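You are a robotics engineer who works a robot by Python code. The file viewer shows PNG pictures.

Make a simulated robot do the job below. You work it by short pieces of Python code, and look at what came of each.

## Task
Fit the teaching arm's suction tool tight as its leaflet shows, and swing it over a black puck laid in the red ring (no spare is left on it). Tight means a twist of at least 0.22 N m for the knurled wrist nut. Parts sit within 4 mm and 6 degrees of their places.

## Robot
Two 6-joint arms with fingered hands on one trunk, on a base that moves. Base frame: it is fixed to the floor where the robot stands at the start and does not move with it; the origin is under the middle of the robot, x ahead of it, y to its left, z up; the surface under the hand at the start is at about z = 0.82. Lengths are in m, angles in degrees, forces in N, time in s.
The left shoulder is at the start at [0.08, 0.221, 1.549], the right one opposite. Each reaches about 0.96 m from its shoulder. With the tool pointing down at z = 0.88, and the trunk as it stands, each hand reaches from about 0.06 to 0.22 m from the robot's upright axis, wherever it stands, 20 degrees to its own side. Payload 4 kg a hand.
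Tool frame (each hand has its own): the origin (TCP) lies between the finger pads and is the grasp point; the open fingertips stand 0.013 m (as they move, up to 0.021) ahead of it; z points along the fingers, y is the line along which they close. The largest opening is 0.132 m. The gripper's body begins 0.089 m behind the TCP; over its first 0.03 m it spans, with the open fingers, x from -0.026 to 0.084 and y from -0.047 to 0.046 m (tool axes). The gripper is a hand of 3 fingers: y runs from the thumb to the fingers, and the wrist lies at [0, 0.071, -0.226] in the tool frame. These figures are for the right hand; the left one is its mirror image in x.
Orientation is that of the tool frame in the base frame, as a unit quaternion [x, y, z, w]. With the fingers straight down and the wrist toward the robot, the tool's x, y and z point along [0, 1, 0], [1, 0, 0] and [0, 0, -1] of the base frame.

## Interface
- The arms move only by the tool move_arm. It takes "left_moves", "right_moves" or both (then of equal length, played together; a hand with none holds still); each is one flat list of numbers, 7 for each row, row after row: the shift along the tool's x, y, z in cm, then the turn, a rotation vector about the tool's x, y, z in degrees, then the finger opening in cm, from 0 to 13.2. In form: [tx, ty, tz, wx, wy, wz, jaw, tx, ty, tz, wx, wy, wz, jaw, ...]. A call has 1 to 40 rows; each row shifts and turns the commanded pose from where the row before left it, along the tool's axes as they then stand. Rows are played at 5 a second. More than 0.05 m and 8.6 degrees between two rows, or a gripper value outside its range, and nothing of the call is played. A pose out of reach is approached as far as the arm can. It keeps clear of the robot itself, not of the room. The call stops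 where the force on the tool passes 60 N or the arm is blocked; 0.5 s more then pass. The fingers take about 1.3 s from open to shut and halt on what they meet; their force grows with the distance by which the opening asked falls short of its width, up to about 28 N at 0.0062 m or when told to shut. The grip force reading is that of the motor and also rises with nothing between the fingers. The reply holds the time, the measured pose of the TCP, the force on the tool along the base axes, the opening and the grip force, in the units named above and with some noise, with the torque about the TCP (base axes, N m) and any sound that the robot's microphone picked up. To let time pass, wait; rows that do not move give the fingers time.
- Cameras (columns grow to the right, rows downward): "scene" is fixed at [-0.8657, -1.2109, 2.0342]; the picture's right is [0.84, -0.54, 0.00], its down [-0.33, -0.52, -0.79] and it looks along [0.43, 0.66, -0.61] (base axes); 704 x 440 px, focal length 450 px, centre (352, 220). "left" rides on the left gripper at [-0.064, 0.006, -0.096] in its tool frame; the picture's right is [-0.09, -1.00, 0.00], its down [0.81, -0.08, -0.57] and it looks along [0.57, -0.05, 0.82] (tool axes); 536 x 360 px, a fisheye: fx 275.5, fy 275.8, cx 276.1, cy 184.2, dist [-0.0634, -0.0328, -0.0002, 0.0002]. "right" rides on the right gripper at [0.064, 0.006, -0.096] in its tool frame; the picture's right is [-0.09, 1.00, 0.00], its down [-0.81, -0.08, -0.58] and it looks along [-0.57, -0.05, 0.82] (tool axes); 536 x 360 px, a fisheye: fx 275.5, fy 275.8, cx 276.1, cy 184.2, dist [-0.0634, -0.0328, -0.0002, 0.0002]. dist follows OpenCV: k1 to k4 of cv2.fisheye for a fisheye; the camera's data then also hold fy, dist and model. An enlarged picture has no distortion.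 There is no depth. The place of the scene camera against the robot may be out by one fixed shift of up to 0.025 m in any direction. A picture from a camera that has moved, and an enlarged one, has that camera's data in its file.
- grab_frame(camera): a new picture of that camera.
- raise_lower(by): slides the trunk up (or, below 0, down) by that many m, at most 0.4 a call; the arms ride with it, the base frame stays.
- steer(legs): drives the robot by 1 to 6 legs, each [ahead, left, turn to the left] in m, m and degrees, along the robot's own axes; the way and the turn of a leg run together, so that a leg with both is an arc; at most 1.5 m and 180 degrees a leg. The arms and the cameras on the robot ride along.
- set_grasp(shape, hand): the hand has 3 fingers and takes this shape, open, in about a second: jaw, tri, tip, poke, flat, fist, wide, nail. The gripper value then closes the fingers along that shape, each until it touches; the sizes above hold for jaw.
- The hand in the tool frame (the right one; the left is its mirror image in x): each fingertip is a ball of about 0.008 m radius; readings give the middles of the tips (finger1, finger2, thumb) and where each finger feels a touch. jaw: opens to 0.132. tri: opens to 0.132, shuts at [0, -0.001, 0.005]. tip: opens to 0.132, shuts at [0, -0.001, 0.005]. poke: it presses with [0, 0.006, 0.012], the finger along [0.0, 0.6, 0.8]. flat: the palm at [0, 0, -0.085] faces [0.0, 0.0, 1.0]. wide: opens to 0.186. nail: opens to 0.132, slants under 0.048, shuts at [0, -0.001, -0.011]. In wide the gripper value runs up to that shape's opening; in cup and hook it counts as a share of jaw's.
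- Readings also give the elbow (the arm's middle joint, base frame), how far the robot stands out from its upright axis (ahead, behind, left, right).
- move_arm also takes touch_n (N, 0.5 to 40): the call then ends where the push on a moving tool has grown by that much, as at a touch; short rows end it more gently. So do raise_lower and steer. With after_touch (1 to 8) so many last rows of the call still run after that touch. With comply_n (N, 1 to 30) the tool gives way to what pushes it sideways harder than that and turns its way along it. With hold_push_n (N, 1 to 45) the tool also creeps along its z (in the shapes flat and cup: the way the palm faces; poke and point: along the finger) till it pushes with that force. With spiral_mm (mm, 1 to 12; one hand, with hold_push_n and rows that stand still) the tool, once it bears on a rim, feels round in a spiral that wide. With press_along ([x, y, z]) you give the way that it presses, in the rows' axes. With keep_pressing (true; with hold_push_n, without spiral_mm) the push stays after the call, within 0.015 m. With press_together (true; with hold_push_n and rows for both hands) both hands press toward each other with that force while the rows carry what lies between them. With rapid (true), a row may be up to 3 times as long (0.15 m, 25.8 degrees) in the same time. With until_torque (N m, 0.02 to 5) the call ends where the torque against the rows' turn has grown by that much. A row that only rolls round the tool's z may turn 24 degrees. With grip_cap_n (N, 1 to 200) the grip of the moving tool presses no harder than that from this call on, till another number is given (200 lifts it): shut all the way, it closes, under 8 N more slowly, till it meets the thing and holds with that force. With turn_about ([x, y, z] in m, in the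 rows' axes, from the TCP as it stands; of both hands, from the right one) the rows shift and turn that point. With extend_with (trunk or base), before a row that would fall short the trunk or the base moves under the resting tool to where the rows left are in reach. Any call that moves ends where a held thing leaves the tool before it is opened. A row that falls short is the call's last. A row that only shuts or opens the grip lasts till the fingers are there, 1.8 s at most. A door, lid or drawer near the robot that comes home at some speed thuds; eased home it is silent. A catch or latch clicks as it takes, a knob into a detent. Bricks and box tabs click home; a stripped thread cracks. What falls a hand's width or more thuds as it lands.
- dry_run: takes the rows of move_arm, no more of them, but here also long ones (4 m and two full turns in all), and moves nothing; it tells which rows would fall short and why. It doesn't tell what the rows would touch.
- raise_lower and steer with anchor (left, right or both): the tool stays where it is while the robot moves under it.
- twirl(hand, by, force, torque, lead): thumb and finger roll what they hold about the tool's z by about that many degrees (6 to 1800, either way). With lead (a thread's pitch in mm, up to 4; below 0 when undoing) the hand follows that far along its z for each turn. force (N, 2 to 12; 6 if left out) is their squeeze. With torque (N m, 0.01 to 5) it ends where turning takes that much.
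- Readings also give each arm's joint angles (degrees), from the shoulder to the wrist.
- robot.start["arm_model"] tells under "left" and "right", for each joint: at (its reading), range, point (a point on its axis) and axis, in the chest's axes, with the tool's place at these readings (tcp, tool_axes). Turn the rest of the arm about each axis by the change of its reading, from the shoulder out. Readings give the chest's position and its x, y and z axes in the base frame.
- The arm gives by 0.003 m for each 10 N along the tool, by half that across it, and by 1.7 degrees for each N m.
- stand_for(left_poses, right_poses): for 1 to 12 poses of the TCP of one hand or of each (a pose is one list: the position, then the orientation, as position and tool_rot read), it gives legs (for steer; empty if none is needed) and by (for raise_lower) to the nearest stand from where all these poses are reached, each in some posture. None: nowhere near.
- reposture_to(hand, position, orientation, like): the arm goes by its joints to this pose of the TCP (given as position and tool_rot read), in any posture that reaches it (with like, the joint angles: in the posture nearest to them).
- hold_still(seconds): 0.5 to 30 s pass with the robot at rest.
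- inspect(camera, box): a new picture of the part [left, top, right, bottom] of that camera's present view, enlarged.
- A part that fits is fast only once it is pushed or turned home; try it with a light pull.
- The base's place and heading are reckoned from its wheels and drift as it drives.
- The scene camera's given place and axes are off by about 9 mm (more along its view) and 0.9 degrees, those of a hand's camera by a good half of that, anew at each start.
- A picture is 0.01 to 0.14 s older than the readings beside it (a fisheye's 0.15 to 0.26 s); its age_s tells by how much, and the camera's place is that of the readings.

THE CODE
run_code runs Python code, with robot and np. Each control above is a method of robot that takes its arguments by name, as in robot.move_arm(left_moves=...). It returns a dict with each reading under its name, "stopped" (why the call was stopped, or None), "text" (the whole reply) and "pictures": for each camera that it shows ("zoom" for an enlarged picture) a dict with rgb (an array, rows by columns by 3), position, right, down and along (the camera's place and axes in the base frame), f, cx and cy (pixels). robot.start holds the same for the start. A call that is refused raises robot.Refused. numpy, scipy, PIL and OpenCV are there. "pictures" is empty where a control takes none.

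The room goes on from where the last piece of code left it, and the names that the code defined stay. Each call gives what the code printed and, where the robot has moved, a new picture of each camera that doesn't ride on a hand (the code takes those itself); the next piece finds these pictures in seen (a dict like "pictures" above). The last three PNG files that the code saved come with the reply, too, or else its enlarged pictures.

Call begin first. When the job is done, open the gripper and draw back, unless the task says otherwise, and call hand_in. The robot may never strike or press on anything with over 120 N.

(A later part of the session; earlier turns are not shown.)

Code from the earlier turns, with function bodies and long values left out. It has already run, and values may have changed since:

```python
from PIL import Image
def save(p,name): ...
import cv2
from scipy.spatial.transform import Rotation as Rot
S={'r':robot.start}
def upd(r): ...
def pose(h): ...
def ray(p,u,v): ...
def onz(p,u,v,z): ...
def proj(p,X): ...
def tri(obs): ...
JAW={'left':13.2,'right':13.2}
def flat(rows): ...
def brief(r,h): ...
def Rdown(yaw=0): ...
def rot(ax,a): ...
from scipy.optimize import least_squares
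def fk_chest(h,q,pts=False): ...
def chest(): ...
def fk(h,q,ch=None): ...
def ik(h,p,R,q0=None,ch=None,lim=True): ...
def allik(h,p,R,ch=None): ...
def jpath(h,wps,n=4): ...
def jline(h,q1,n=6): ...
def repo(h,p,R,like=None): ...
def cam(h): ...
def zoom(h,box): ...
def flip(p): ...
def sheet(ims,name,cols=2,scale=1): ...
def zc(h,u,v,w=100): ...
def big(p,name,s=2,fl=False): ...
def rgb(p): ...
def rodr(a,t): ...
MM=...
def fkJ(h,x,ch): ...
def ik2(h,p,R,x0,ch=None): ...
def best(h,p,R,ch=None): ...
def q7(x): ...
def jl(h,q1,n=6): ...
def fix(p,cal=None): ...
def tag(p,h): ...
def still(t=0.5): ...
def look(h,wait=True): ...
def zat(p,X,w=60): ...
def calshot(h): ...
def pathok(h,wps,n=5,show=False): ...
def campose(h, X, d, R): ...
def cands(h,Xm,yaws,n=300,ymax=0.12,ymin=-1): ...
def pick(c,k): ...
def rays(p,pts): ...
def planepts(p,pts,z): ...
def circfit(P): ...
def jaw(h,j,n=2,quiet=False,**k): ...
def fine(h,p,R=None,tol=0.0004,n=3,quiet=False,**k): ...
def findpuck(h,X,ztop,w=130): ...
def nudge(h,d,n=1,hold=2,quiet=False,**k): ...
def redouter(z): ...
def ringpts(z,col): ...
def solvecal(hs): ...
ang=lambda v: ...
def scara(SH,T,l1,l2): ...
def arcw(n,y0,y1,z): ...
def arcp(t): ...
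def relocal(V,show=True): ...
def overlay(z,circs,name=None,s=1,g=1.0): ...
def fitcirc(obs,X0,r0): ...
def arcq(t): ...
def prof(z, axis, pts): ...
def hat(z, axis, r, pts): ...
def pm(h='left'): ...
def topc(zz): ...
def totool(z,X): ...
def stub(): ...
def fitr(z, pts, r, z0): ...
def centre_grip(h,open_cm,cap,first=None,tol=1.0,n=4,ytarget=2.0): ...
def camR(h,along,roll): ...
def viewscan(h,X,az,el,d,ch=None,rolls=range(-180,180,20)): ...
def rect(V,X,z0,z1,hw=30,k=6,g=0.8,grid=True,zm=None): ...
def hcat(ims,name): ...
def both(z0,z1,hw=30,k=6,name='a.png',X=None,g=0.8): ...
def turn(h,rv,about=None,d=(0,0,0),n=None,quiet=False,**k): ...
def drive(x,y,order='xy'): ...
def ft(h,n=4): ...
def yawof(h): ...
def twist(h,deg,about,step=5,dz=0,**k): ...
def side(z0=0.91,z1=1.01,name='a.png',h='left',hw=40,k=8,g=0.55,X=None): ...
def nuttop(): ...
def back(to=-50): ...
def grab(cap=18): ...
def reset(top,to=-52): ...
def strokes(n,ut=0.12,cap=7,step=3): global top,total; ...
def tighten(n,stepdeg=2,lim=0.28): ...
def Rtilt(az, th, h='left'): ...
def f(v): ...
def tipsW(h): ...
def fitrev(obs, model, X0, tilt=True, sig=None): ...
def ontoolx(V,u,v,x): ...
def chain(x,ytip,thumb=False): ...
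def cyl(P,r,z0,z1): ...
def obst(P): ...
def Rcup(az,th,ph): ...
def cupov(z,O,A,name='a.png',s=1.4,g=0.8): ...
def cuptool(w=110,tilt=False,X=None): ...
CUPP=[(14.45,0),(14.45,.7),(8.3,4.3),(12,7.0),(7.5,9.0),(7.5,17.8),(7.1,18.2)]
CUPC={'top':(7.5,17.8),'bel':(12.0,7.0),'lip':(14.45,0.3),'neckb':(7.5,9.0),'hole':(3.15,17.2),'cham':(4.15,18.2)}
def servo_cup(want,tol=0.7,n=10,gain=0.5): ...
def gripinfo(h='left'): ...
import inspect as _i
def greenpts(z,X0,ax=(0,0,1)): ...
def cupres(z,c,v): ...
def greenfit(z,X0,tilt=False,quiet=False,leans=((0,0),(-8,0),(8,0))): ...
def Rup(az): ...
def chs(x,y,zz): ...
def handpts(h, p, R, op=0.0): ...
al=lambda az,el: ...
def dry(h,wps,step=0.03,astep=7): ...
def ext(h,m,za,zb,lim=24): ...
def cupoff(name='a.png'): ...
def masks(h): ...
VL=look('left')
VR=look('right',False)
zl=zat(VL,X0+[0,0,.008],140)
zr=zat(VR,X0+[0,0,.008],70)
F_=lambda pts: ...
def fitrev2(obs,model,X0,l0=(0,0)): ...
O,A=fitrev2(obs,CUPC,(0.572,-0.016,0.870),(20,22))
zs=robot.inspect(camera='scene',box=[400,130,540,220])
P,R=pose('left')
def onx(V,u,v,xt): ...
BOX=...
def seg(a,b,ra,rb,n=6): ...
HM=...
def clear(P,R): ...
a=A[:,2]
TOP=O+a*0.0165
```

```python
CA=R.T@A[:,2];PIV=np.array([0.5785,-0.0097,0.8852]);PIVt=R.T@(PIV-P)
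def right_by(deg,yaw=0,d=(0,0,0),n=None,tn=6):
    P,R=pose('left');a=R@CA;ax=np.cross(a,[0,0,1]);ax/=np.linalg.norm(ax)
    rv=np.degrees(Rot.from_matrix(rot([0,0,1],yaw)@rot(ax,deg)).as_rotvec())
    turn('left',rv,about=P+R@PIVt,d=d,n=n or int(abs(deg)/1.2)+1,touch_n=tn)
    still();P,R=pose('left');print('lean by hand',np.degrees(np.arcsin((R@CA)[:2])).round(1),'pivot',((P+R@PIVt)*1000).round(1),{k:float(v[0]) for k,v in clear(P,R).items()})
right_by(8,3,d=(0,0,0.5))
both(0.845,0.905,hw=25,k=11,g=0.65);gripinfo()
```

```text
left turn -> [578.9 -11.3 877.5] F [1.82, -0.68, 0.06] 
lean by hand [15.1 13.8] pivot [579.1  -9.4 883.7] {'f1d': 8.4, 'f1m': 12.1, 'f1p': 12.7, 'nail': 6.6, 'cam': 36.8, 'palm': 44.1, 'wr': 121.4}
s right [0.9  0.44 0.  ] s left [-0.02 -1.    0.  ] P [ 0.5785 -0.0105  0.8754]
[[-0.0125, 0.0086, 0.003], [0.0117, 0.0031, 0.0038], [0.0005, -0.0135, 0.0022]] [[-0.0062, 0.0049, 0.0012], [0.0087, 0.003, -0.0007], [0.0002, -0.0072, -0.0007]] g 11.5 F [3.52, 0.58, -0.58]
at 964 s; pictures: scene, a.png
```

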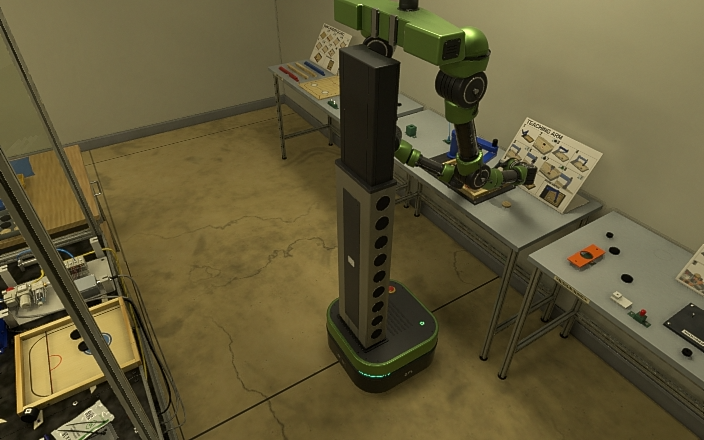

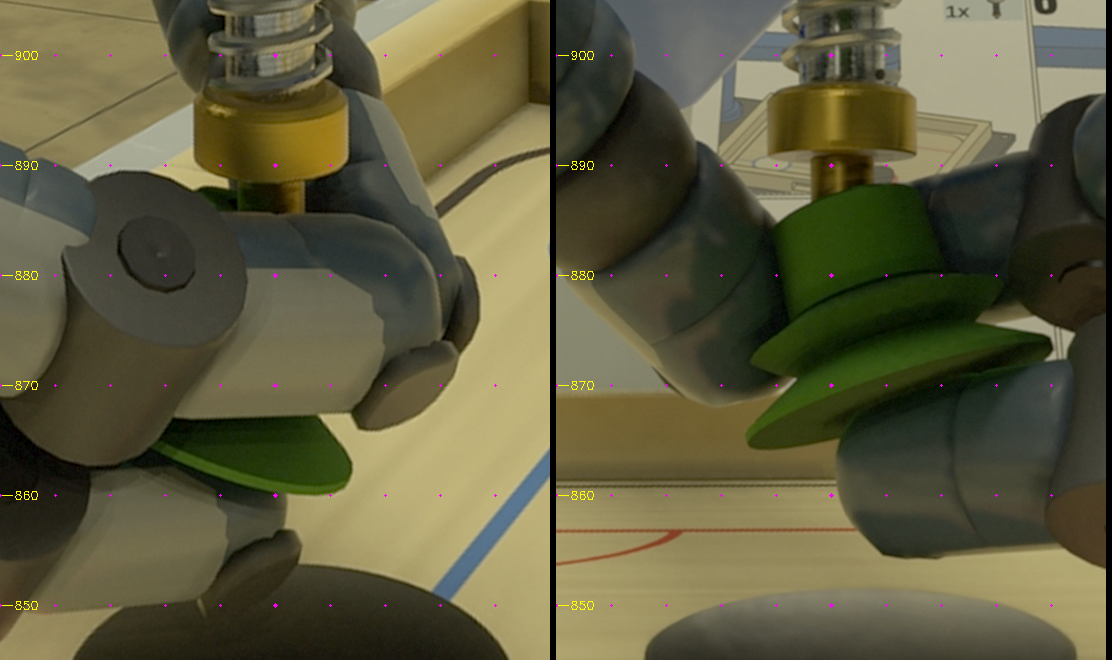

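```python
jaw('left',0,n=3,grip_cap_n=6)
gripinfo()
def greenpts(z,X0,ax=(0,0,1)):
    m=cv2.GaussianBlur(rgb(z).astype(float),(0,0),1.0);g=(m[...,1]>1.12*m[...,0])&(m[...,1]>2.0*m[...,2])&(m[...,1]>6)
    g=cv2.morphologyEx(g.astype(np.uint8),cv2.MORPH_OPEN,np.ones((3,3),np.uint8));g=cv2.morphologyEx(g,cv2.MORPH_CLOSE,np.ones((7,7),np.uint8));g=cv2.morphologyEx(g,cv2.MORPH_OPEN,np.ones((5,5),np.uint8))
    uv=proj(z,np.array(X0)+np.array(ax)*.007);sc=np.linalg.norm(np.array(X0)-z['position'])/z['f']*1000
    cs=[c_[:,0] for c_ in cv2.findContours(g,cv2.RETR_EXTERNAL,cv2.CHAIN_APPROX_NONE)[0] if cv2.contourArea(c_)*sc*sc>20 and np.linalg.norm(c_[:,0].mean(0)-uv)*sc<16]
    return np.vstack(cs)+.5
def views(name='a.png',g=0.55):
    global zl,zr,VL,VR
    VL=look('left');VR=look('right',False);X0=np.array([0.576,-0.012,0.877])
    zl=zat(VL,X0,140);zr=zat(VR,X0,70)
    Image.fromarray(np.ascontiguousarray(np.hstack([overlay(q,[],None,1.4,g)[::-1,::-1] for q in (zr,zl)]))).save(name)
views()
```

```text
left jaw 0 op 0.0061 g 6.1 tips [[-0.0117, 0.0091, 0.004], [0.0119, 0.0027, 0.0039], [0.0, -0.013, 0.003]] F [1.4, 0.3, -1.1] None
[[-0.0118, 0.0099, 0.0045], [0.012, 0.0016, 0.0048], [0.0, -0.013, 0.003]] [[-0.0059, 0.0059, 0.0024], [0.0083, 0.0025, -0.0006], [0.0023, -0.008, -0.0013]] g 6.2 F [2.7, 0.45, -1.34]
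at 966 s; pictures: scene, a.png
```

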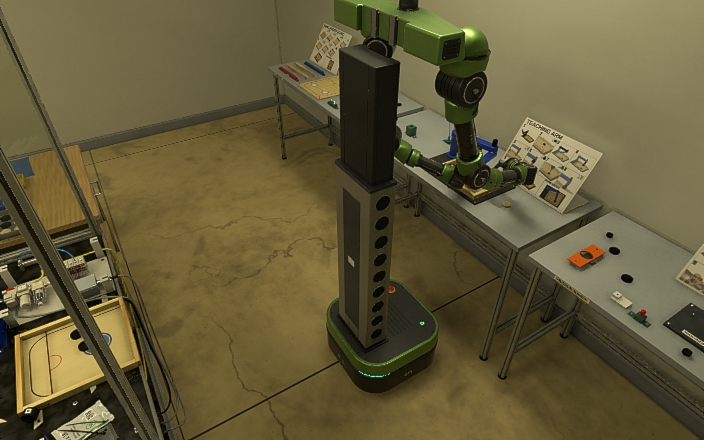

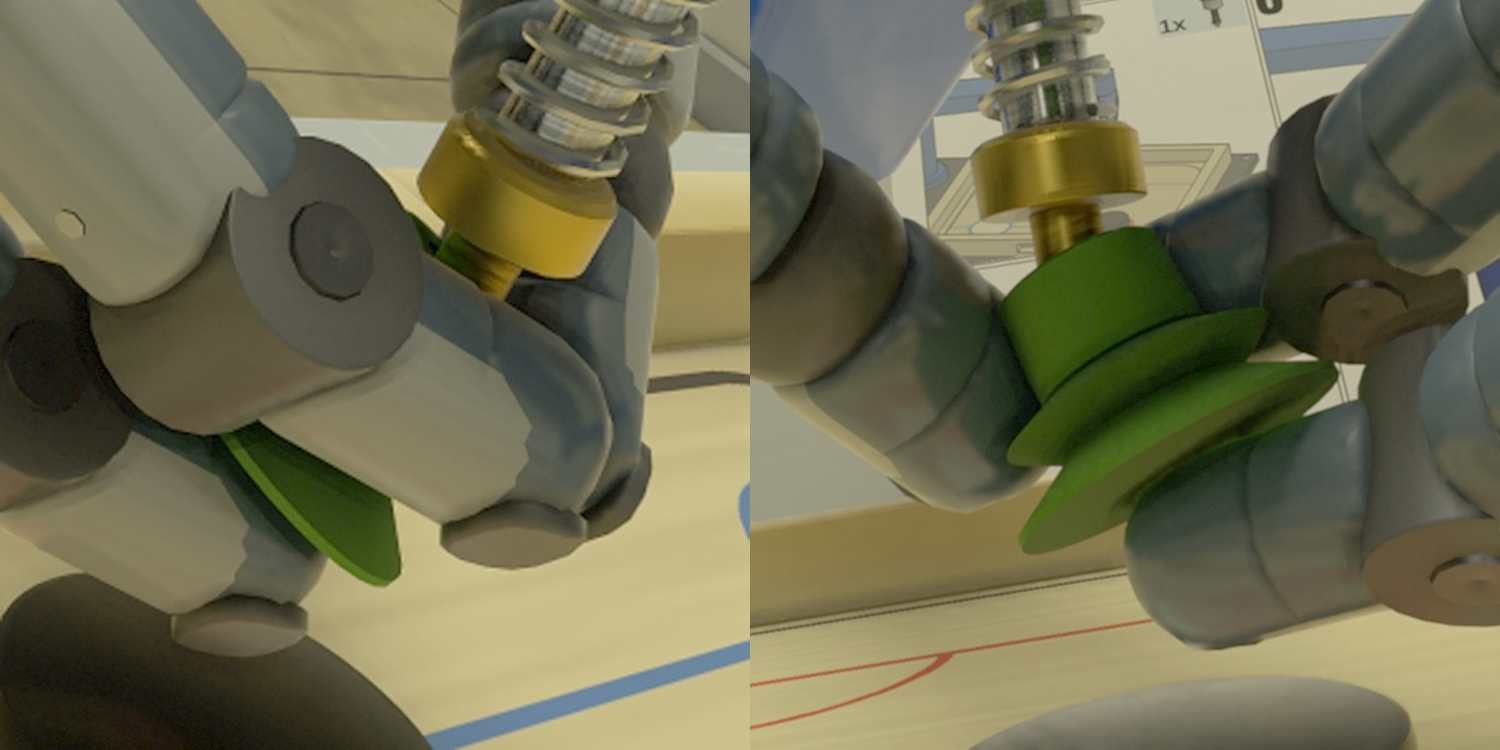

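```python
def gpts(z,X0,n=120):
    m=cv2.GaussianBlur(rgb(z).astype(float),(0,0),1.0);g=(m[...,1]>1.1*m[...,0])&(m[...,1]>2.0*m[...,2])&(m[...,1]>6)
    g=cv2.morphologyEx(g.astype(np.uint8),cv2.MORPH_OPEN,np.ones((3,3),np.uint8));g=cv2.morphologyEx(g,cv2.MORPH_CLOSE,np.ones((7,7),np.uint8));g=cv2.morphologyEx(g,cv2.MORPH_OPEN,np.ones((5,5),np.uint8))
    uv=proj(z,np.array(X0));sc=np.linalg.norm(np.array(X0)-z['position'])/z['f']*1000
    cs=[c_[:,0] for c_ in cv2.findContours(g,cv2.RETR_EXTERNAL,cv2.CHAIN_APPROX_NONE)[0] if cv2.contourArea(c_)*sc*sc>15 and np.linalg.norm(c_[:,0].mean(0)-uv)*sc<18]
    c=np.vstack(cs);gb=cv2.GaussianBlur(g.astype(float),(0,0),3);gy,gx=np.gradient(gb);nrm=-np.c_[gx[c[:,1],c[:,0]],gy[c[:,1],c[:,0]]];nrm/=np.linalg.norm(nrm,axis=1,keepdims=True)+1e-9
    q=np.clip((c+4*nrm).round().astype(int),0,np.array(g.shape[::-1])-1);br=m[q[:,1],q[:,0],0]>75
    s=max(1,len(c)//n);return (c+.5+.5*nrm)[::s],br[::s]
def fit2(zs,O,A,wts=(1,1),quiet=False):
    D=[gpts(z_,O+A[:,2]*.007) for z_ in zs]
    def f(v):
        o=[]
        for z_,(c,br),w in zip(zs,D,wts):
            e=cupres(z_,c,v);o.append(w*np.where(br,e,np.minimum(e,0)*0.3))
        return np.concatenate(o)
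    a=A[:,2];v=np.r_[O*1000,-np.degrees(np.arcsin(a[1])),np.degrees(np.arcsin(a[0]))]
    for fs in (1.0,0.3):
        s=least_squares(lambda w:f(v+w-100),np.full(5,100.),loss='cauchy',f_scale=fs,diff_step=3e-4);v=v+s.x-100
    A=Rot.from_rotvec(np.radians([v[3],v[4],0])).as_matrix();O=v[:3]/1000
    if not quiet: print('base',v[:3].round(1),'top',(v[:3]+A[:,2]*18.2).round(1),'lean',np.degrees(np.arcsin(A[:2,2])).round(1),'rms',np.std(s.fun).round(2))
    return O,A
def show2(O,A,name='a.png',g=0.55): Image.fromarray(np.ascontiguousarray(np.hstack([cupov(q,O,A,None,1.4,g)[::-1,::-1] for q in (zr,zl)]))).save(name)
fit2([zl],O,A);O,A=fit2([zl,zr],O,A);show2(O,A)
P,R=pose('left');print('CA before',CA,'now',R.T@A[:,2],'base tool',totool(zl,O)*1000)
```

```text
base [548.  -13.7 870.6] top [550.3  -6.  886.9] lean [ 7.3 25.2] rms 0.68
base [572.1 -15.8 869.3] top [576.6 -10.3 886. ] lean [14.2 17.7] rms 0.73
CA before [ 0.8214 -0.4722 -0.32  ] now [ 0.7857 -0.5287 -0.3211] base tool [-7.0735  7.0901 -1.3633]
at 966 s; pictures: a.png
```

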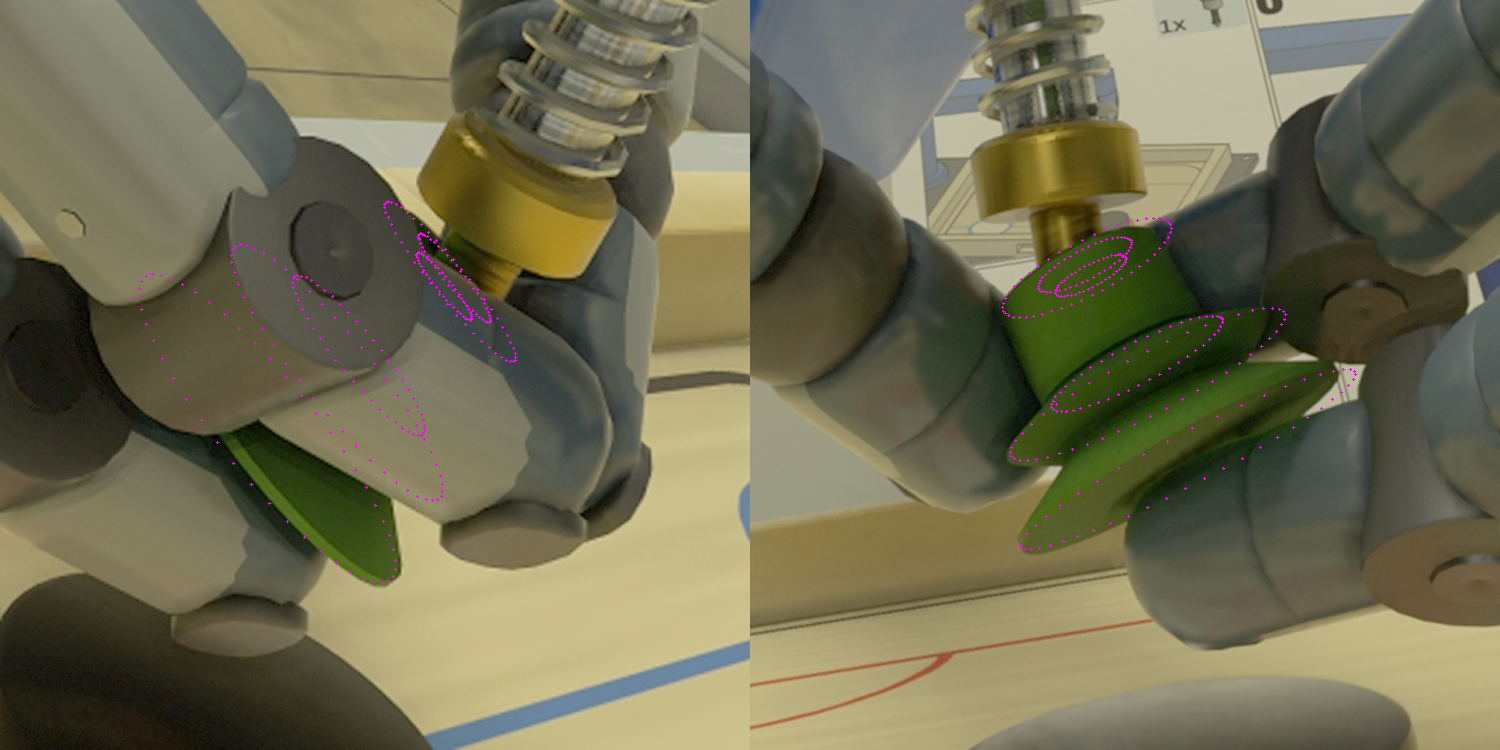

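```python
G_=lambda pts:F_([(x-750,y) for x,y in pts])
obs=[(zl,'lip',G_([(1018,543),(1100,463),(1200,403),(1290,371),(1336,370),(1035,553),(1100,533),(1290,415),(1325,392)])),
(zl,'bel',G_([(1008,452),(1060,400),(1130,352),(1200,320),(1260,309),(1267,318)])),
(zl,'top',G_([(1002,300),(1040,268),(1090,238),(1140,226),(1158,235)])),
(zr,'lip',F_([(224,438),(290,520),(345,565),(380,584),(400,575)]))]
O1,A1=fitrev2(obs[:3],CUPC,O,(14,17));O,A=fitrev2(obs,CUPC,O,(14,17));show2(O,A)
CA=R.T@A[:,2];print(CA)
def scanrot(frs=(1.0,0.85),psis=(0,8,16,24),chz=(0,-0.08)):
  P,R=pose('left');a=R@CA;TOP=P+R@PIVt
  for fr in frs:
   for psi in psis:
    ax=np.cross(a,[0,0,1]);D=rot([0,0,1],psi)@rot(ax/np.linalg.norm(ax),fr*np.degrees(np.arcsin(np.linalg.norm(ax))))
    P1=TOP+D@(P-TOP);R1=D@R;s=''
    for dz in chz:
        c0=chest();x,m,Ps=ik2('left',P1,R1,S['r']['left_joint angles'],(c0[0]+[0,0,dz],c0[1]));s+=f' {x.round(0)} {m:.0f}'
    print(fr,psi,'az',round(np.degrees(np.arctan2(R1[1,2],R1[0,2]))),{k:float(v[0]) for k,v in clear(P1,R1).items() if k not in('palm','wr')},s)
scanrot();print(MM['left'][3])
```

```text
base [576.2 -15.5 869.2] top [581.4  -9.4 885.5] lean [16.7 19.5] rms 0.197
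base [573.3 -15.3 869.3] top [578.3  -9.1 885.6] lean [16.1 19.8] rms 0.331
[ 0.7792 -0.5608 -0.2801]
1.0 0 az 12 {'f1d': -2.8, 'f1m': -3.4, 'f1p': -11.6, 'nail': 3.0, 'cam': 0.7}  [-49.  24.  15. -91. -99.  13.] -99 [-49.   5.  62. -96. -98. -15.] 17
1.0 8 az 20 {'f1d': -2.8, 'f1m': -3.3, 'f1p': -7.9, 'nail': 3.0, 'cam': 0.7}  [ -49.   23.   22.  -86. -106.    7.] -99 [ -49.   11.   54.  -92. -106.  -14.] 9
1.0 16 az 28 {'f1d': -2.9, 'f1m': -3.4, 'f1p': -7.0, 'nail': 3.0, 'cam': 0.7}  [ -49.   25.   22.  -80. -113.    6.] -99 [ -49.   18.   44.  -87. -113.  -11.] 2
1.0 24 az 36 {'f1d': -2.9, 'f1m': -3.4, 'f1p': -3.9, 'nail': 3.0, 'cam': 0.7}  [ -49.   27.   22.  -74. -120.    6.] -99 [ -49.   28.   28.  -80. -118.   -3.] -3
0.85 0 az 12 {'f1d': -0.8, 'f1m': -4.5, 'f1p': -7.5, 'nail': 2.9, 'cam': 5.3}  [-48.  16.  32. -90. -96.   4.] 7 [-48.   4.  66. -93. -96. -18.] 19
0.85 8 az 20 {'f1d': -0.9, 'f1m': -1.4, 'f1p': -5.7, 'nail': 2.9, 'cam': 5.3}  [ -49.   19.   31.  -85. -103.    3.] -99 [ -49.    9.   59.  -89. -104.  -16.] 11
0.85 16 az 28 {'f1d': -1.0, 'f1m': -1.5, 'f1p': -3.1, 'nail': 2.9, 'cam': 5.3}  [ -49.   25.   22.  -78. -109.    7.] -99 [ -49.   16.   50.  -85. -111.  -13.] 4
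0.85 24 az 36 {'f1d': -1.1, 'f1m': -1.6, 'f1p': 0.9, 'nail': 2.9, 'cam': 5.3}  [ -49.   27.   22.  -72. -116.    7.] -99 [ -49.   23.   38.  -79. -117.   -8.] -2
[[-107.  107.]
 [ -66.  124.]
 [   2.  147.]
 [-164.  164.]
 [-115.  115.]
 [-172.  172.]]
at 966 s; pictures: a.png
```

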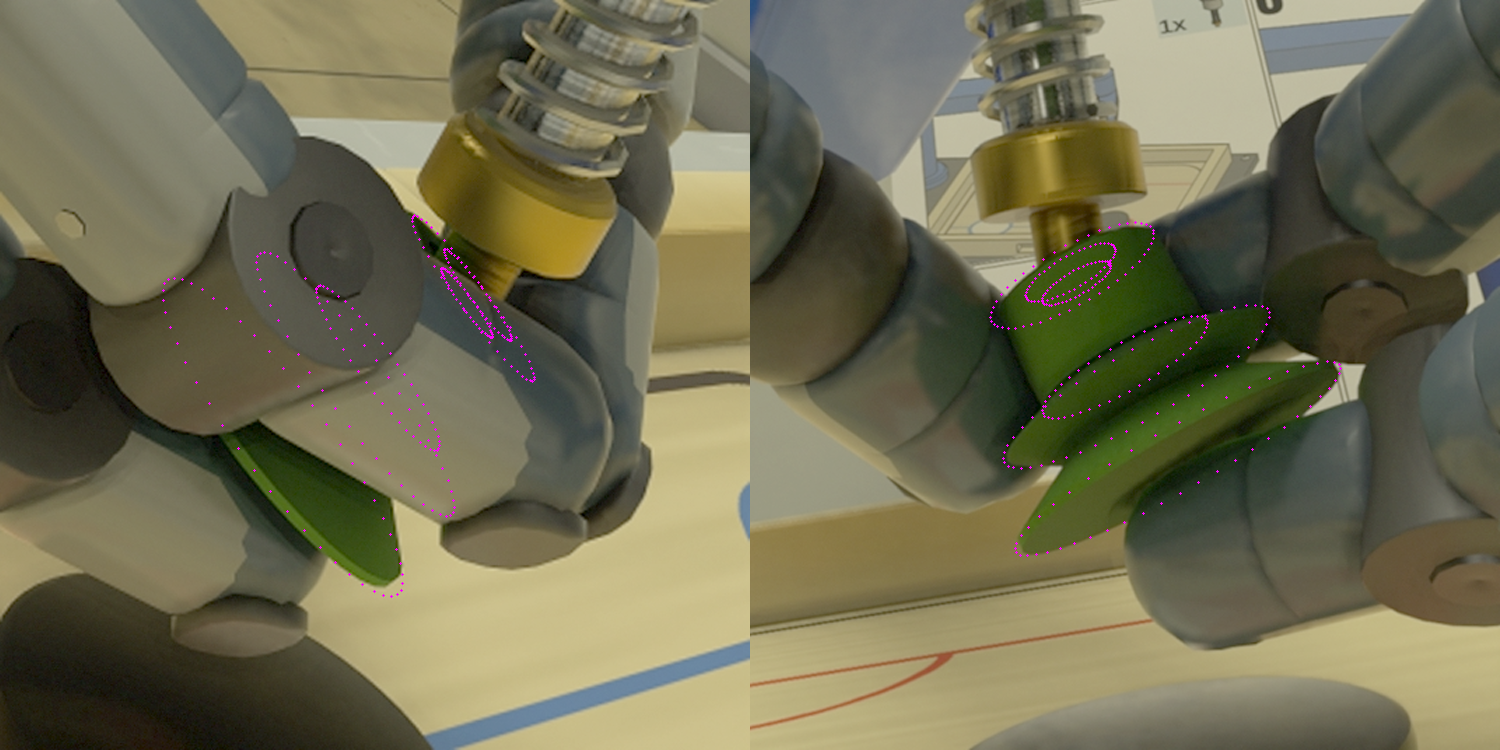

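```python
jaw('left',0,n=2,grip_cap_n=3)
nudge('left',(0.3,3,0.7),n=6,touch_n=6)
both(0.845,0.905,hw=25,k=11,g=0.65);gripinfo()
```

```text
left jaw 0 op 0.0054 g 3.6 tips [[-0.0116, 0.0114, 0.0048], [0.0128, 0.0034, 0.0051], [0.0006, -0.0144, 0.004]] F [2.0, 0.7, -1.2] None
left nudge (0.3, 3, 0.7) -> [578.   -9.  877.3] F [0.71, -1.57, -1.3] T [0.04, 0.04, 0.01] op 0.0053 
s right [0.9  0.44 0.  ] s left [-0.03 -1.    0.  ] P [ 0.5778 -0.0088  0.8773]
[[-0.0116, 0.0114, 0.0048], [0.0124, 0.0028, 0.0049], [0.0004, -0.0126, 0.0028]] [[-0.0062, 0.0071, 0.0015], [0.0082, 0.0017, -0.0014], [0.0001, -0.0069, -0.0008]] g 2.7 F [1.38, -2.01, -1.15]
at 970 s; pictures: scene, a.png
```

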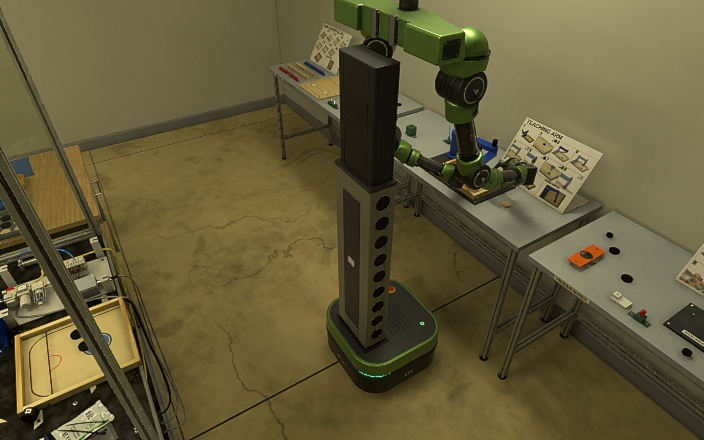

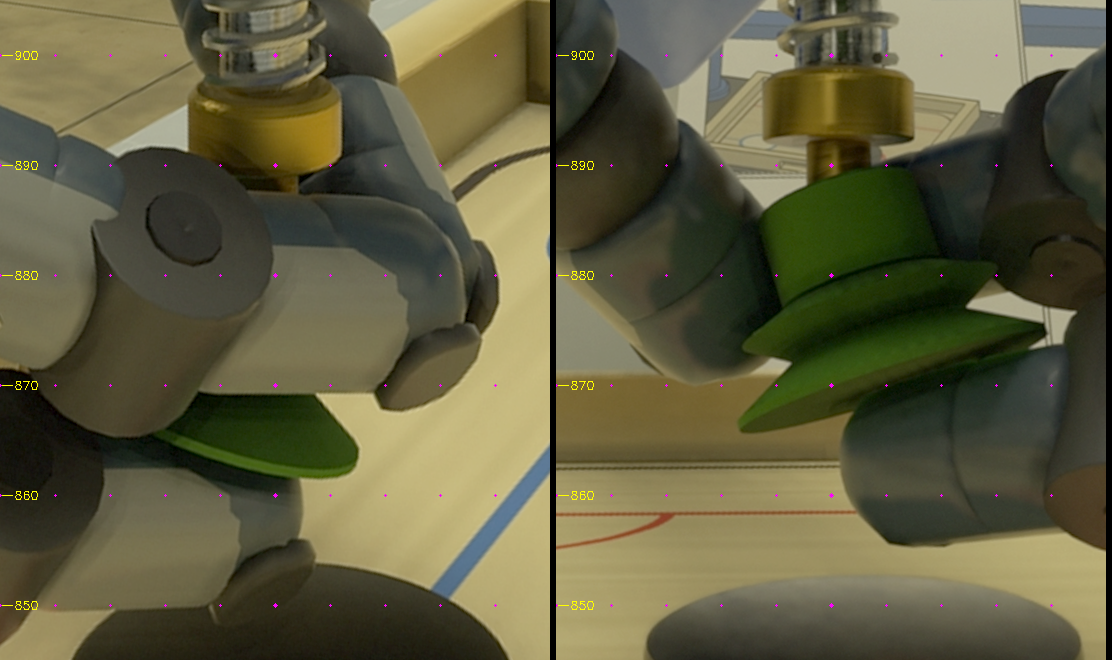

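```python
jaw('left',0.7,n=2,grip_cap_n=10)
both(0.845,0.905,hw=25,k=11,g=0.65);gripinfo()
```

```text
left jaw 0.7 op 0.0047 g 0.0 tips [[-0.0125, 0.0115, 0.0038], [0.0127, 0.0039, 0.0051], [-0.0004, -0.0122, 0.0031]] F [0.0, 0.2, -0.4] None
s right [0.9  0.44 0.  ] s left [-0.05 -1.    0.  ] P [ 0.5784 -0.0082  0.8771]
[[-0.0125, 0.0115, 0.0038], [0.0125, 0.0026, 0.0051], [0.0002, -0.0104, 0.003]] [[-0.0058, 0.0077, 0.0035], [0.0075, 0.005, -0.0016], [0.0003, -0.0057, -0.0014]] g 0.1 F [0.58, 0.77, -0.42]
at 972 s; pictures: scene, a.png
```

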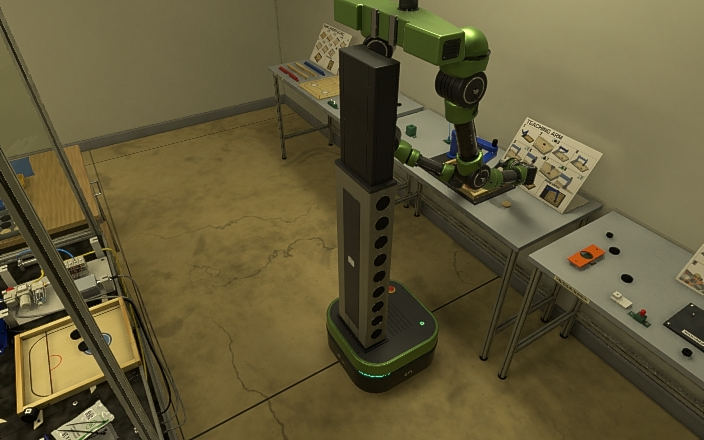

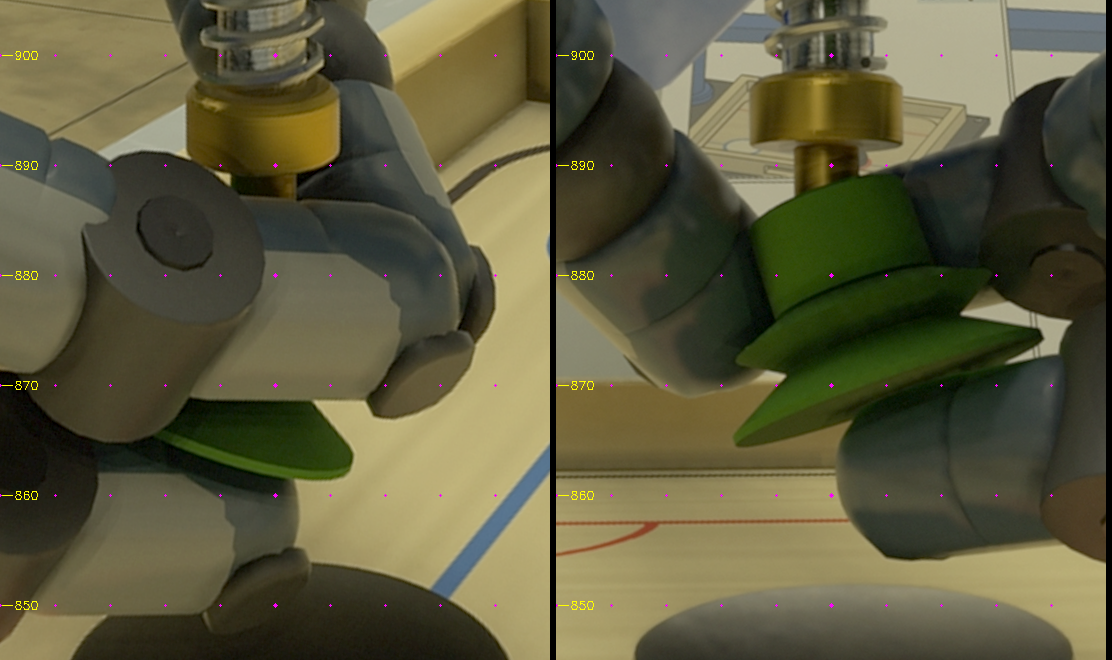

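```python
P,R=pose('left')
t=(np.array([0,-1.75,0])+R.T@np.array([0.1,1.1,0.15]))/10
rows=[list(t)+[0,0,0,j] for j in (1.05,1.4,1.75)]+[[0,0,0,0,0,0,1.75]]*2
JAW['left']=1.75
r=upd(robot.move_arm(left_moves=flat(rows)));brief(r,'left')
both(0.845,0.905,hw=25,k=11,g=0.65);gripinfo()
```

```text
left t 974.1 p [0.5788 0.0007 0.8787] y [-0.101 -0.968 -0.231] z [ 0.81   0.055 -0.583] F [0.8, -0.7, -1.5] T [-0.03, 0.03, 0.02] op 0.0208 g 0.0 J [-43.3, 1.1, 0.0, 69.7, -73.8, -83.8, -16.8] STOP None
s right [0.9  0.44 0.  ] s left [-0.11 -0.99  0.  ] P [0.5788 0.0005 0.8786]
[[-0.0129, 0.0179, 0.0053], [0.0116, 0.0165, 0.0052], [-0.0004, -0.0185, 0.0034]] [[-0.0058, 0.019, -0.0003], [0.0042, 0.0182, 0.0023], None] g 0.1 F [0.0, -0.6, -0.75]
at 975 s; pictures: scene, a.png
```

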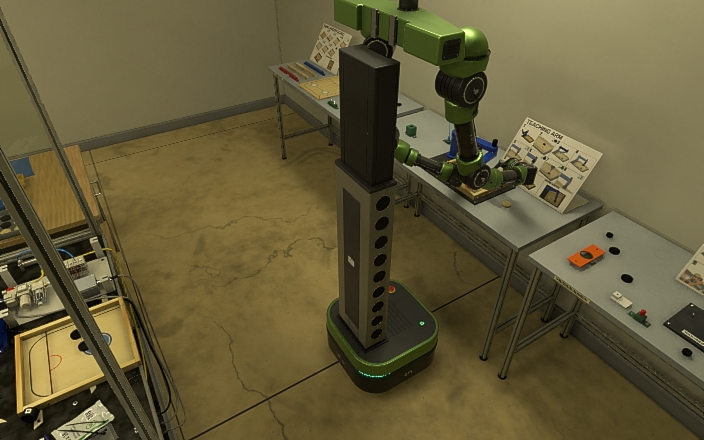

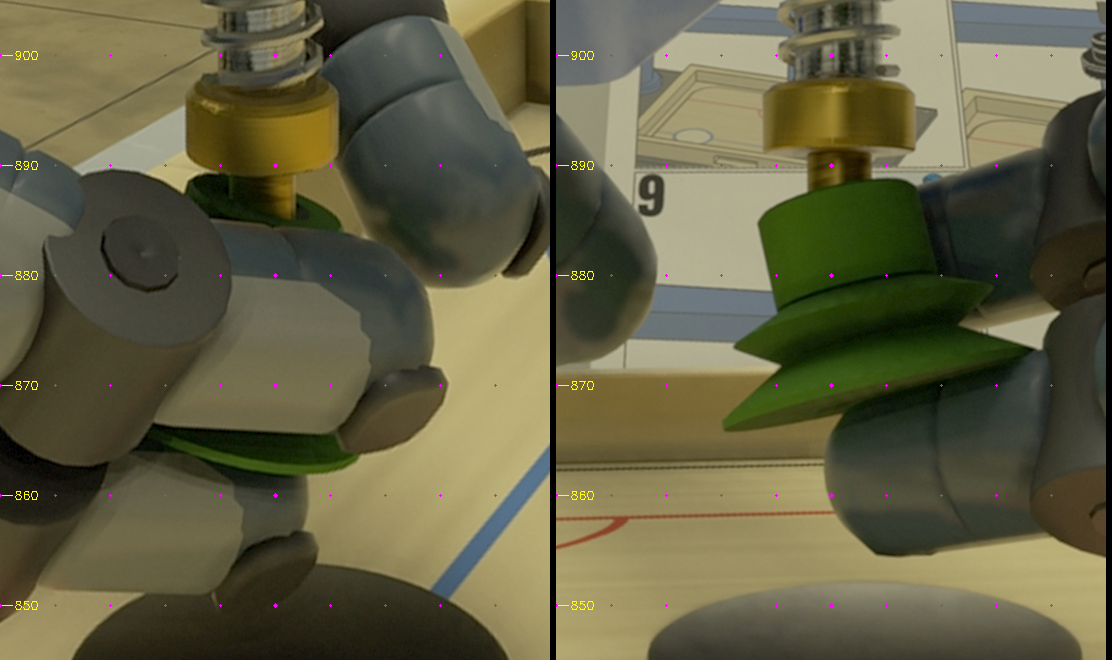

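```python
HM.update({'f1d':seg((-12.3,17.3,4.8),(-12,33,-10),7.5,9.5),'f1m':seg((-12,33,-10),(-12,45,-39),10.5,11.5),'f1p':seg((-12,45,-39),(-12,33,-89),11,11),'nail':[(np.array([-12.3,22,12]),5)]})
BOX['fw'][1][2]=.856;BOX['rw'][1][2]=.856
P,R=pose('left');B1=np.array([-12.3,17.3,4.8]);LD=np.array([0,.74,-.67]);print('ball',P*1000+R@B1,'link',R@LD,clear(P,R))
AX=np.array([0.577,-0.0092]);BT=np.r_[AX,0.8615]
def cupdist(X):
    r_=np.linalg.norm(X[:2]-AX*1000);h_=X[2]-868.0;return -cv2.pointPolygonTest(np.array([(0,0)]+CUPP+[(0,18.2)],np.float32),(float(r_),float(h_)),True)
for psi in (0,8):
 for pit in (0,4,8,12,16):
    for ro in np.arange(0,30,0.5):
        R1=rot([0,0,1],psi)@rot([1,0,0],ro)@rot([0,1,0],-pit)@R
        if (R1@LD)[2]<-0.07:break
    P1=BT-R1@B1/1000;x,m,Ps=ik2('left',P1,R1,S['r']['left_joint angles'])
    d2=min(cupdist(P1*1000+R1@(np.array([12,17.3,4.8])+LD*s))-7-0.08*s for s in range(0,20,2))
    print(psi,'pitch',pit,'roll',ro,{k:float(v[0]) for k,v in clear(P1,R1).items() if k not in('palm','wr')},'f2-cup',round(d2,1),x.round(0),round(m))
```

```text
ball [573.9489 -12.9469 862.3205] link [-0.6174 -0.7531  0.2196] {'f1d': (np.float64(8.8), 'puck'), 'f1m': (np.float64(12.0), 'puck'), 'f1p': (np.float64(15.4), 'fw'), 'nail': (np.float64(6.0), 'puck'), 'cam': (np.float64(38.5), 'table'), 'palm': (np.float64(46.6), 'fw'), 'wr': (np.float64(123.0), 'table')}
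0 pitch 0 roll 21.5 {'f1d': 5.1, 'f1m': 4.1, 'f1p': 4.6, 'nail': 4.1, 'cam': 40.1} f2-cup 0.1 [-47.  11.  50. -86. -94. -22.] 21
0 pitch 4 roll 18.5 {'f1d': 5.1, 'f1m': 2.7, 'f1p': 3.2, 'nail': 4.5, 'cam': 32.0} f2-cup -0.6 [-47.   9.  51. -87. -93. -16.] 22
0 pitch 8 roll 15.5 {'f1d': 5.1, 'f1m': 1.4, 'f1p': 1.9, 'nail': 5.1, 'cam': 23.7} f2-cup -0.8 [-47.   8.  51. -88. -92. -10.] 23
0 pitch 12 roll 12.0 {'f1d': 5.1, 'f1m': 0.2, 'f1p': 0.7, 'nail': 5.7, 'cam': 15.3} f2-cup -0.6 [-47.   7.  50. -89. -91.  -3.] 24
0 pitch 16 roll 8.5 {'f1d': 5.1, 'f1m': -1.0, 'f1p': -0.5, 'nail': 6.3, 'cam': 6.8} f2-cup -2.1 [-47.   7.  48. -90. -91.   4.] 23
8 pitch 0 roll 21.5 {'f1d': 5.1, 'f1m': 4.1, 'f1p': 8.0, 'nail': 4.1, 'cam': 40.1} f2-cup 0.1 [ -47.   17.   41.  -81. -101.  -18.] 14
8 pitch 4 roll 18.5 {'f1d': 5.1, 'f1m': 4.1, 'f1p': 6.4, 'nail': 4.5, 'cam': 32.0} f2-cup -0.6 [ -47.   16.   42.  -82. -100.  -13.] 15
8 pitch 8 roll 15.5 {'f1d': 5.0, 'f1m': 4.0, 'f1p': 4.9, 'nail': 5.1, 'cam': 23.7} f2-cup -0.8 [-48.  15.  42. -83. -99.  -7.] 16
8 pitch 12 roll 12.0 {'f1d': 5.1, 'f1m': 3.1, 'f1p': 3.6, 'nail': 5.7, 'cam': 15.3} f2-cup -0.6 [-48.  14.  41. -83. -99.  -0.] 16
8 pitch 16 roll 8.5 {'f1d': 5.1, 'f1m': 1.8, 'f1p': 2.3, 'nail': 6.3, 'cam': 6.8} f2-cup -2.1 [-48.  14.  39. -84. -98.   7.] 14
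at 975 s; pictures: none, as the robot has not moved
```

```python
BT_t=np.array([-12.3,19.0,3.5])/1000
def step(ro,pit,d,yaw=0,tn=6):
    P,R=pose('left');rv=np.degrees(Rot.from_matrix(rot([0,0,1],yaw)@rot([1,0,0],ro)@rot([0,1,0],-pit)).as_rotvec())
    turn('left',rv,about=P+R@BT_t,d=d,n=6,touch_n=tn)
    both(0.845,0.905,hw=25,k=11,g=0.65);gripinfo();P,R=pose('left');print('link',(R@LD).round(2),'ball',((P+R@BT_t)*1000).round(1),{k:float(v[0]) for k,v in clear(P,R).items()})
step(6.5,1.5,(0.8,2.2,0.3),1)
```

```text
left turn -> [579.4   0.5 881.1] F [0.08, -0.97, -2.67] 
s right [0.9  0.44 0.  ] s left [-0.11 -0.99  0.  ] P [0.5794 0.0007 0.8811]
[[-0.0115, 0.0177, 0.0047], [0.0111, 0.0162, 0.0063], [-0.0004, -0.0185, 0.0034]] [[-0.0062, 0.0181, 0.0004], [0.0041, 0.0186, 0.003], None] g 0.1 F [-0.23, -0.71, -2.44]
link [-0.61 -0.78  0.12] ball [573.9 -12.7 863.3] {'f1d': 9.7, 'f1m': 10.2, 'f1p': 12.1, 'nail': 6.6, 'cam': 36.6, 'palm': 44.6, 'wr': 105.8}
at 978 s; pictures: scene, a.png
```

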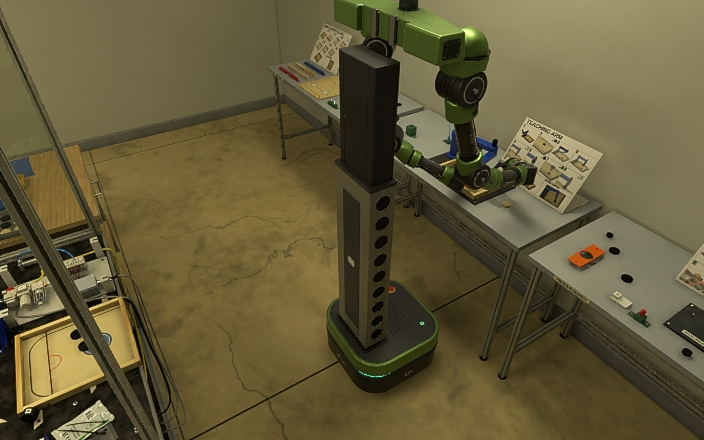

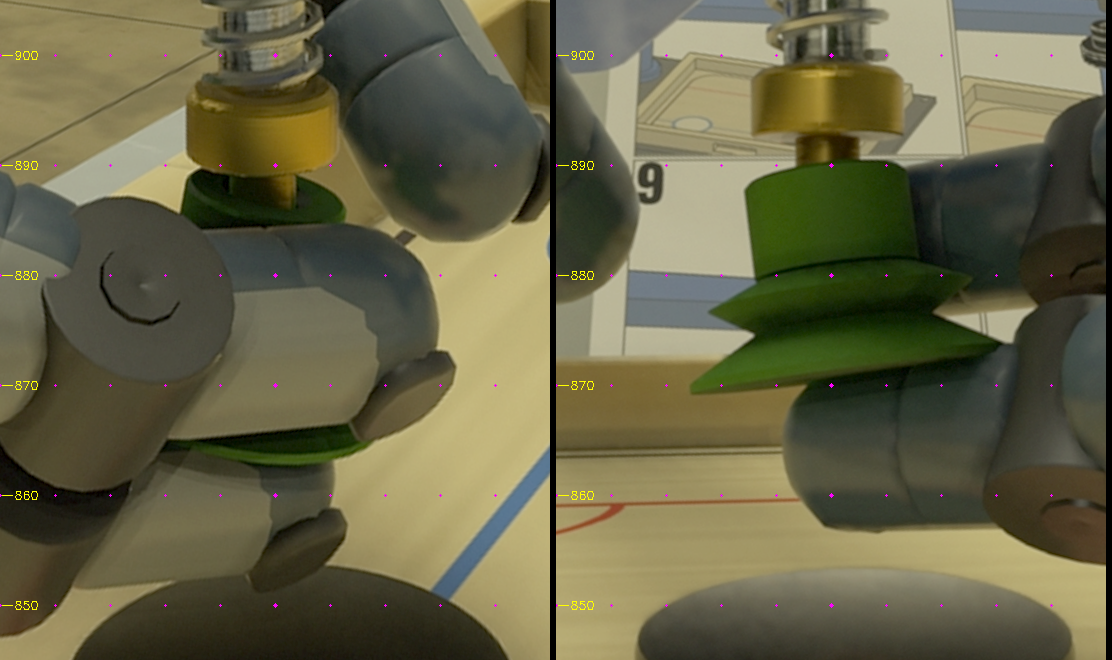

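```python
step(6,2,(0.6,1.8,0.0),1)
```

```text
left turn -> [577.5   0.1 884. ] F [0.3, -0.33, -2.75] 
s right [0.9  0.44 0.  ] s left [-0.09 -1.    0.  ] P [0.5775 0.0002 0.8841]
[[-0.0119, 0.0167, 0.0056], [0.0122, 0.0178, 0.0049], [-0.0004, -0.0185, 0.0034]] [[-0.0068, 0.0156, 0.0031], [0.004, 0.0185, 0.0024], None] g 0.1 F [0.23, -0.52, -1.54]
link [-0.6  -0.79  0.02] ball [572.7 -11.3 864.9] {'f1d': 10.6, 'f1m': 8.6, 'f1p': 9.1, 'nail': 8.3, 'cam': 35.1, 'palm': 43.2, 'wr': 90.5}
at 981 s; pictures: scene, a.png
```

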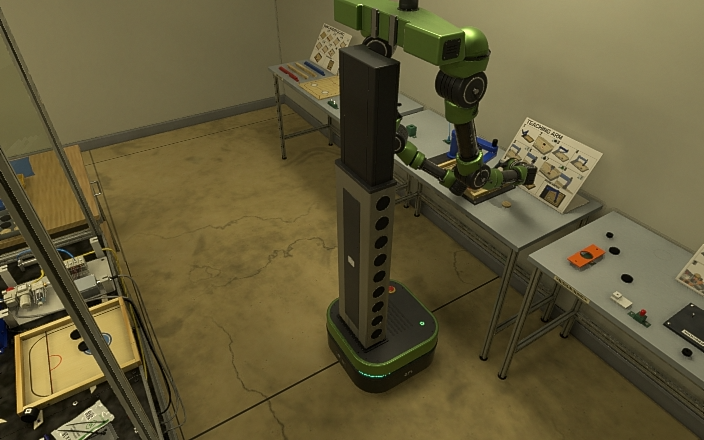

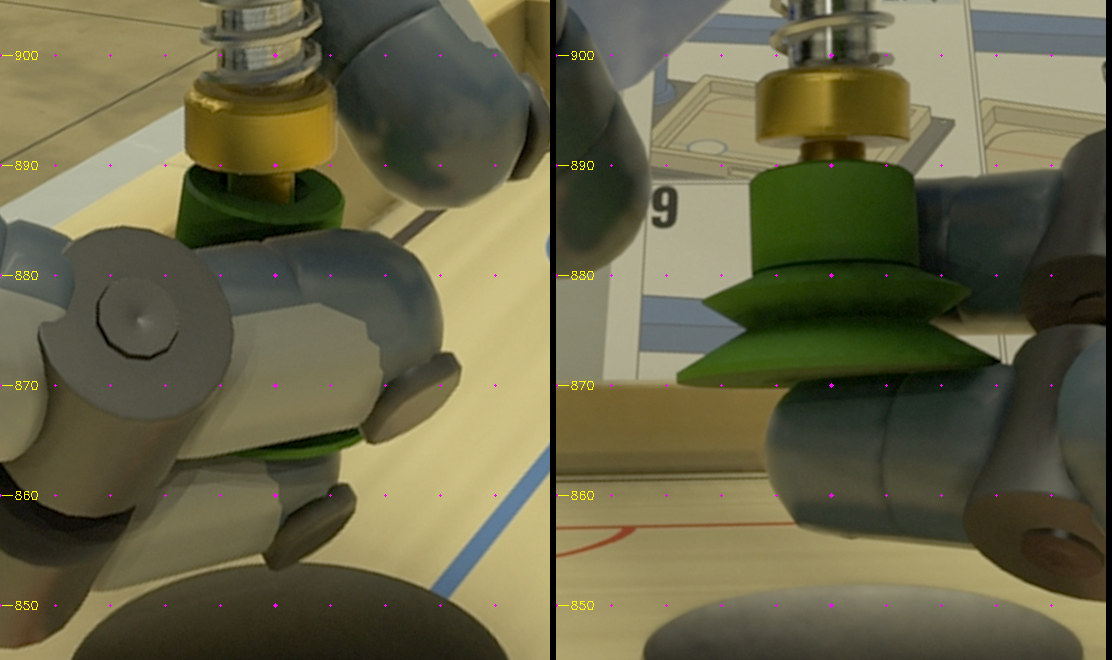

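```python
step(1.5,3.5,(1.6,0.5,1.0),0,tn=8)
```

```text
left turn -> [578.6   3.  884.8] F [-0.19, -0.22, -1.15] 
s right [0.9  0.44 0.  ] s left [-0.1 -1.   0. ] P [0.5787 0.0031 0.8848]
[[-0.0119, 0.0173, 0.004], [0.012, 0.0165, 0.0061], [-0.0004, -0.0185, 0.0034]] [[-0.0062, 0.0182, -0.0012], [0.0046, 0.018, 0.0028], None] g 0.1 F [-0.27, -0.47, -0.59]
link [-0.6  -0.8  -0.04] ball [574.9  -7.9 865. ] {'f1d': 9.4, 'f1m': 6.6, 'f1p': 7.1, 'nail': 8.8, 'cam': 29.1, 'palm': 38.9, 'wr': 78.6}
at 984 s; pictures: scene, a.png
```

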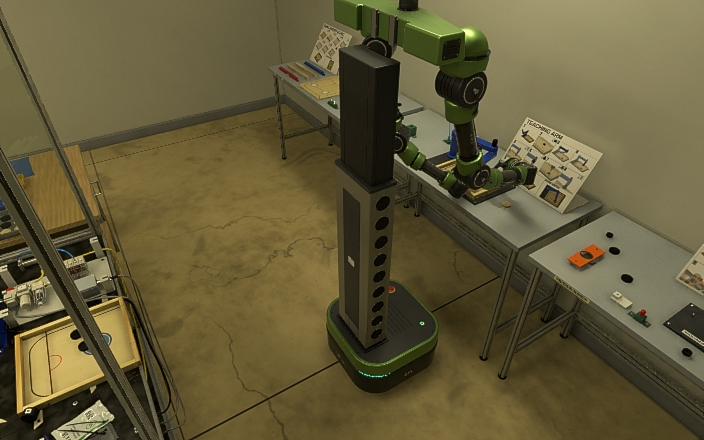

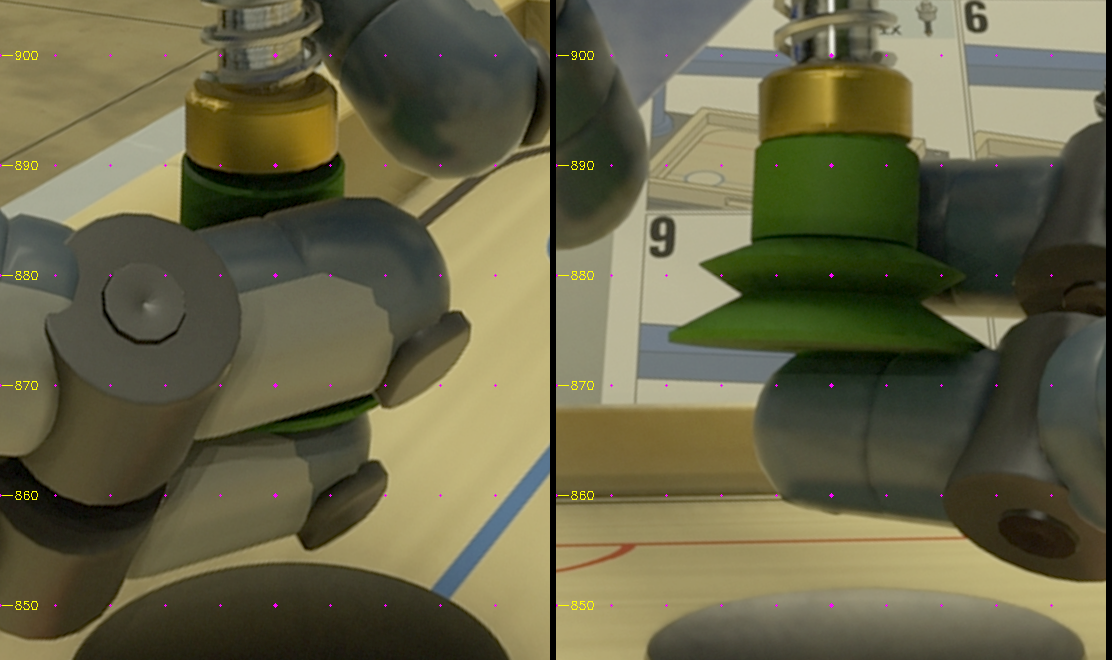

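```python
r=nudge('left',(0,0,5),n=10,touch_n=10)
print([l for l in r['text'].split('\n') if 'sound' in l.lower() or 'stop' in l.lower()],[k for k in r if 'sound' in k])
both(0.845,0.905,hw=25,k=11,g=0.65);gripinfo()
```

```text
left nudge (0, 0, 5) -> [579.6   2.3 888.8] F [1.32, 0.97, -7.89] T [0.17, -0.06, -0.01] op 0.0185 
[] []
s right [0.9  0.44 0.  ] s left [-0.1  -0.99  0.  ] P [0.5797 0.0021 0.8888]
[[-0.0121, 0.019, 0.0055], [0.0114, 0.016, 0.0049], [-0.0004, -0.0185, 0.0034]] [[-0.0073, 0.0206, -0.0009], None, None] g 0.0 F [-0.36, 0.2, -11.2]
at 988 s; pictures: scene, a.png
```

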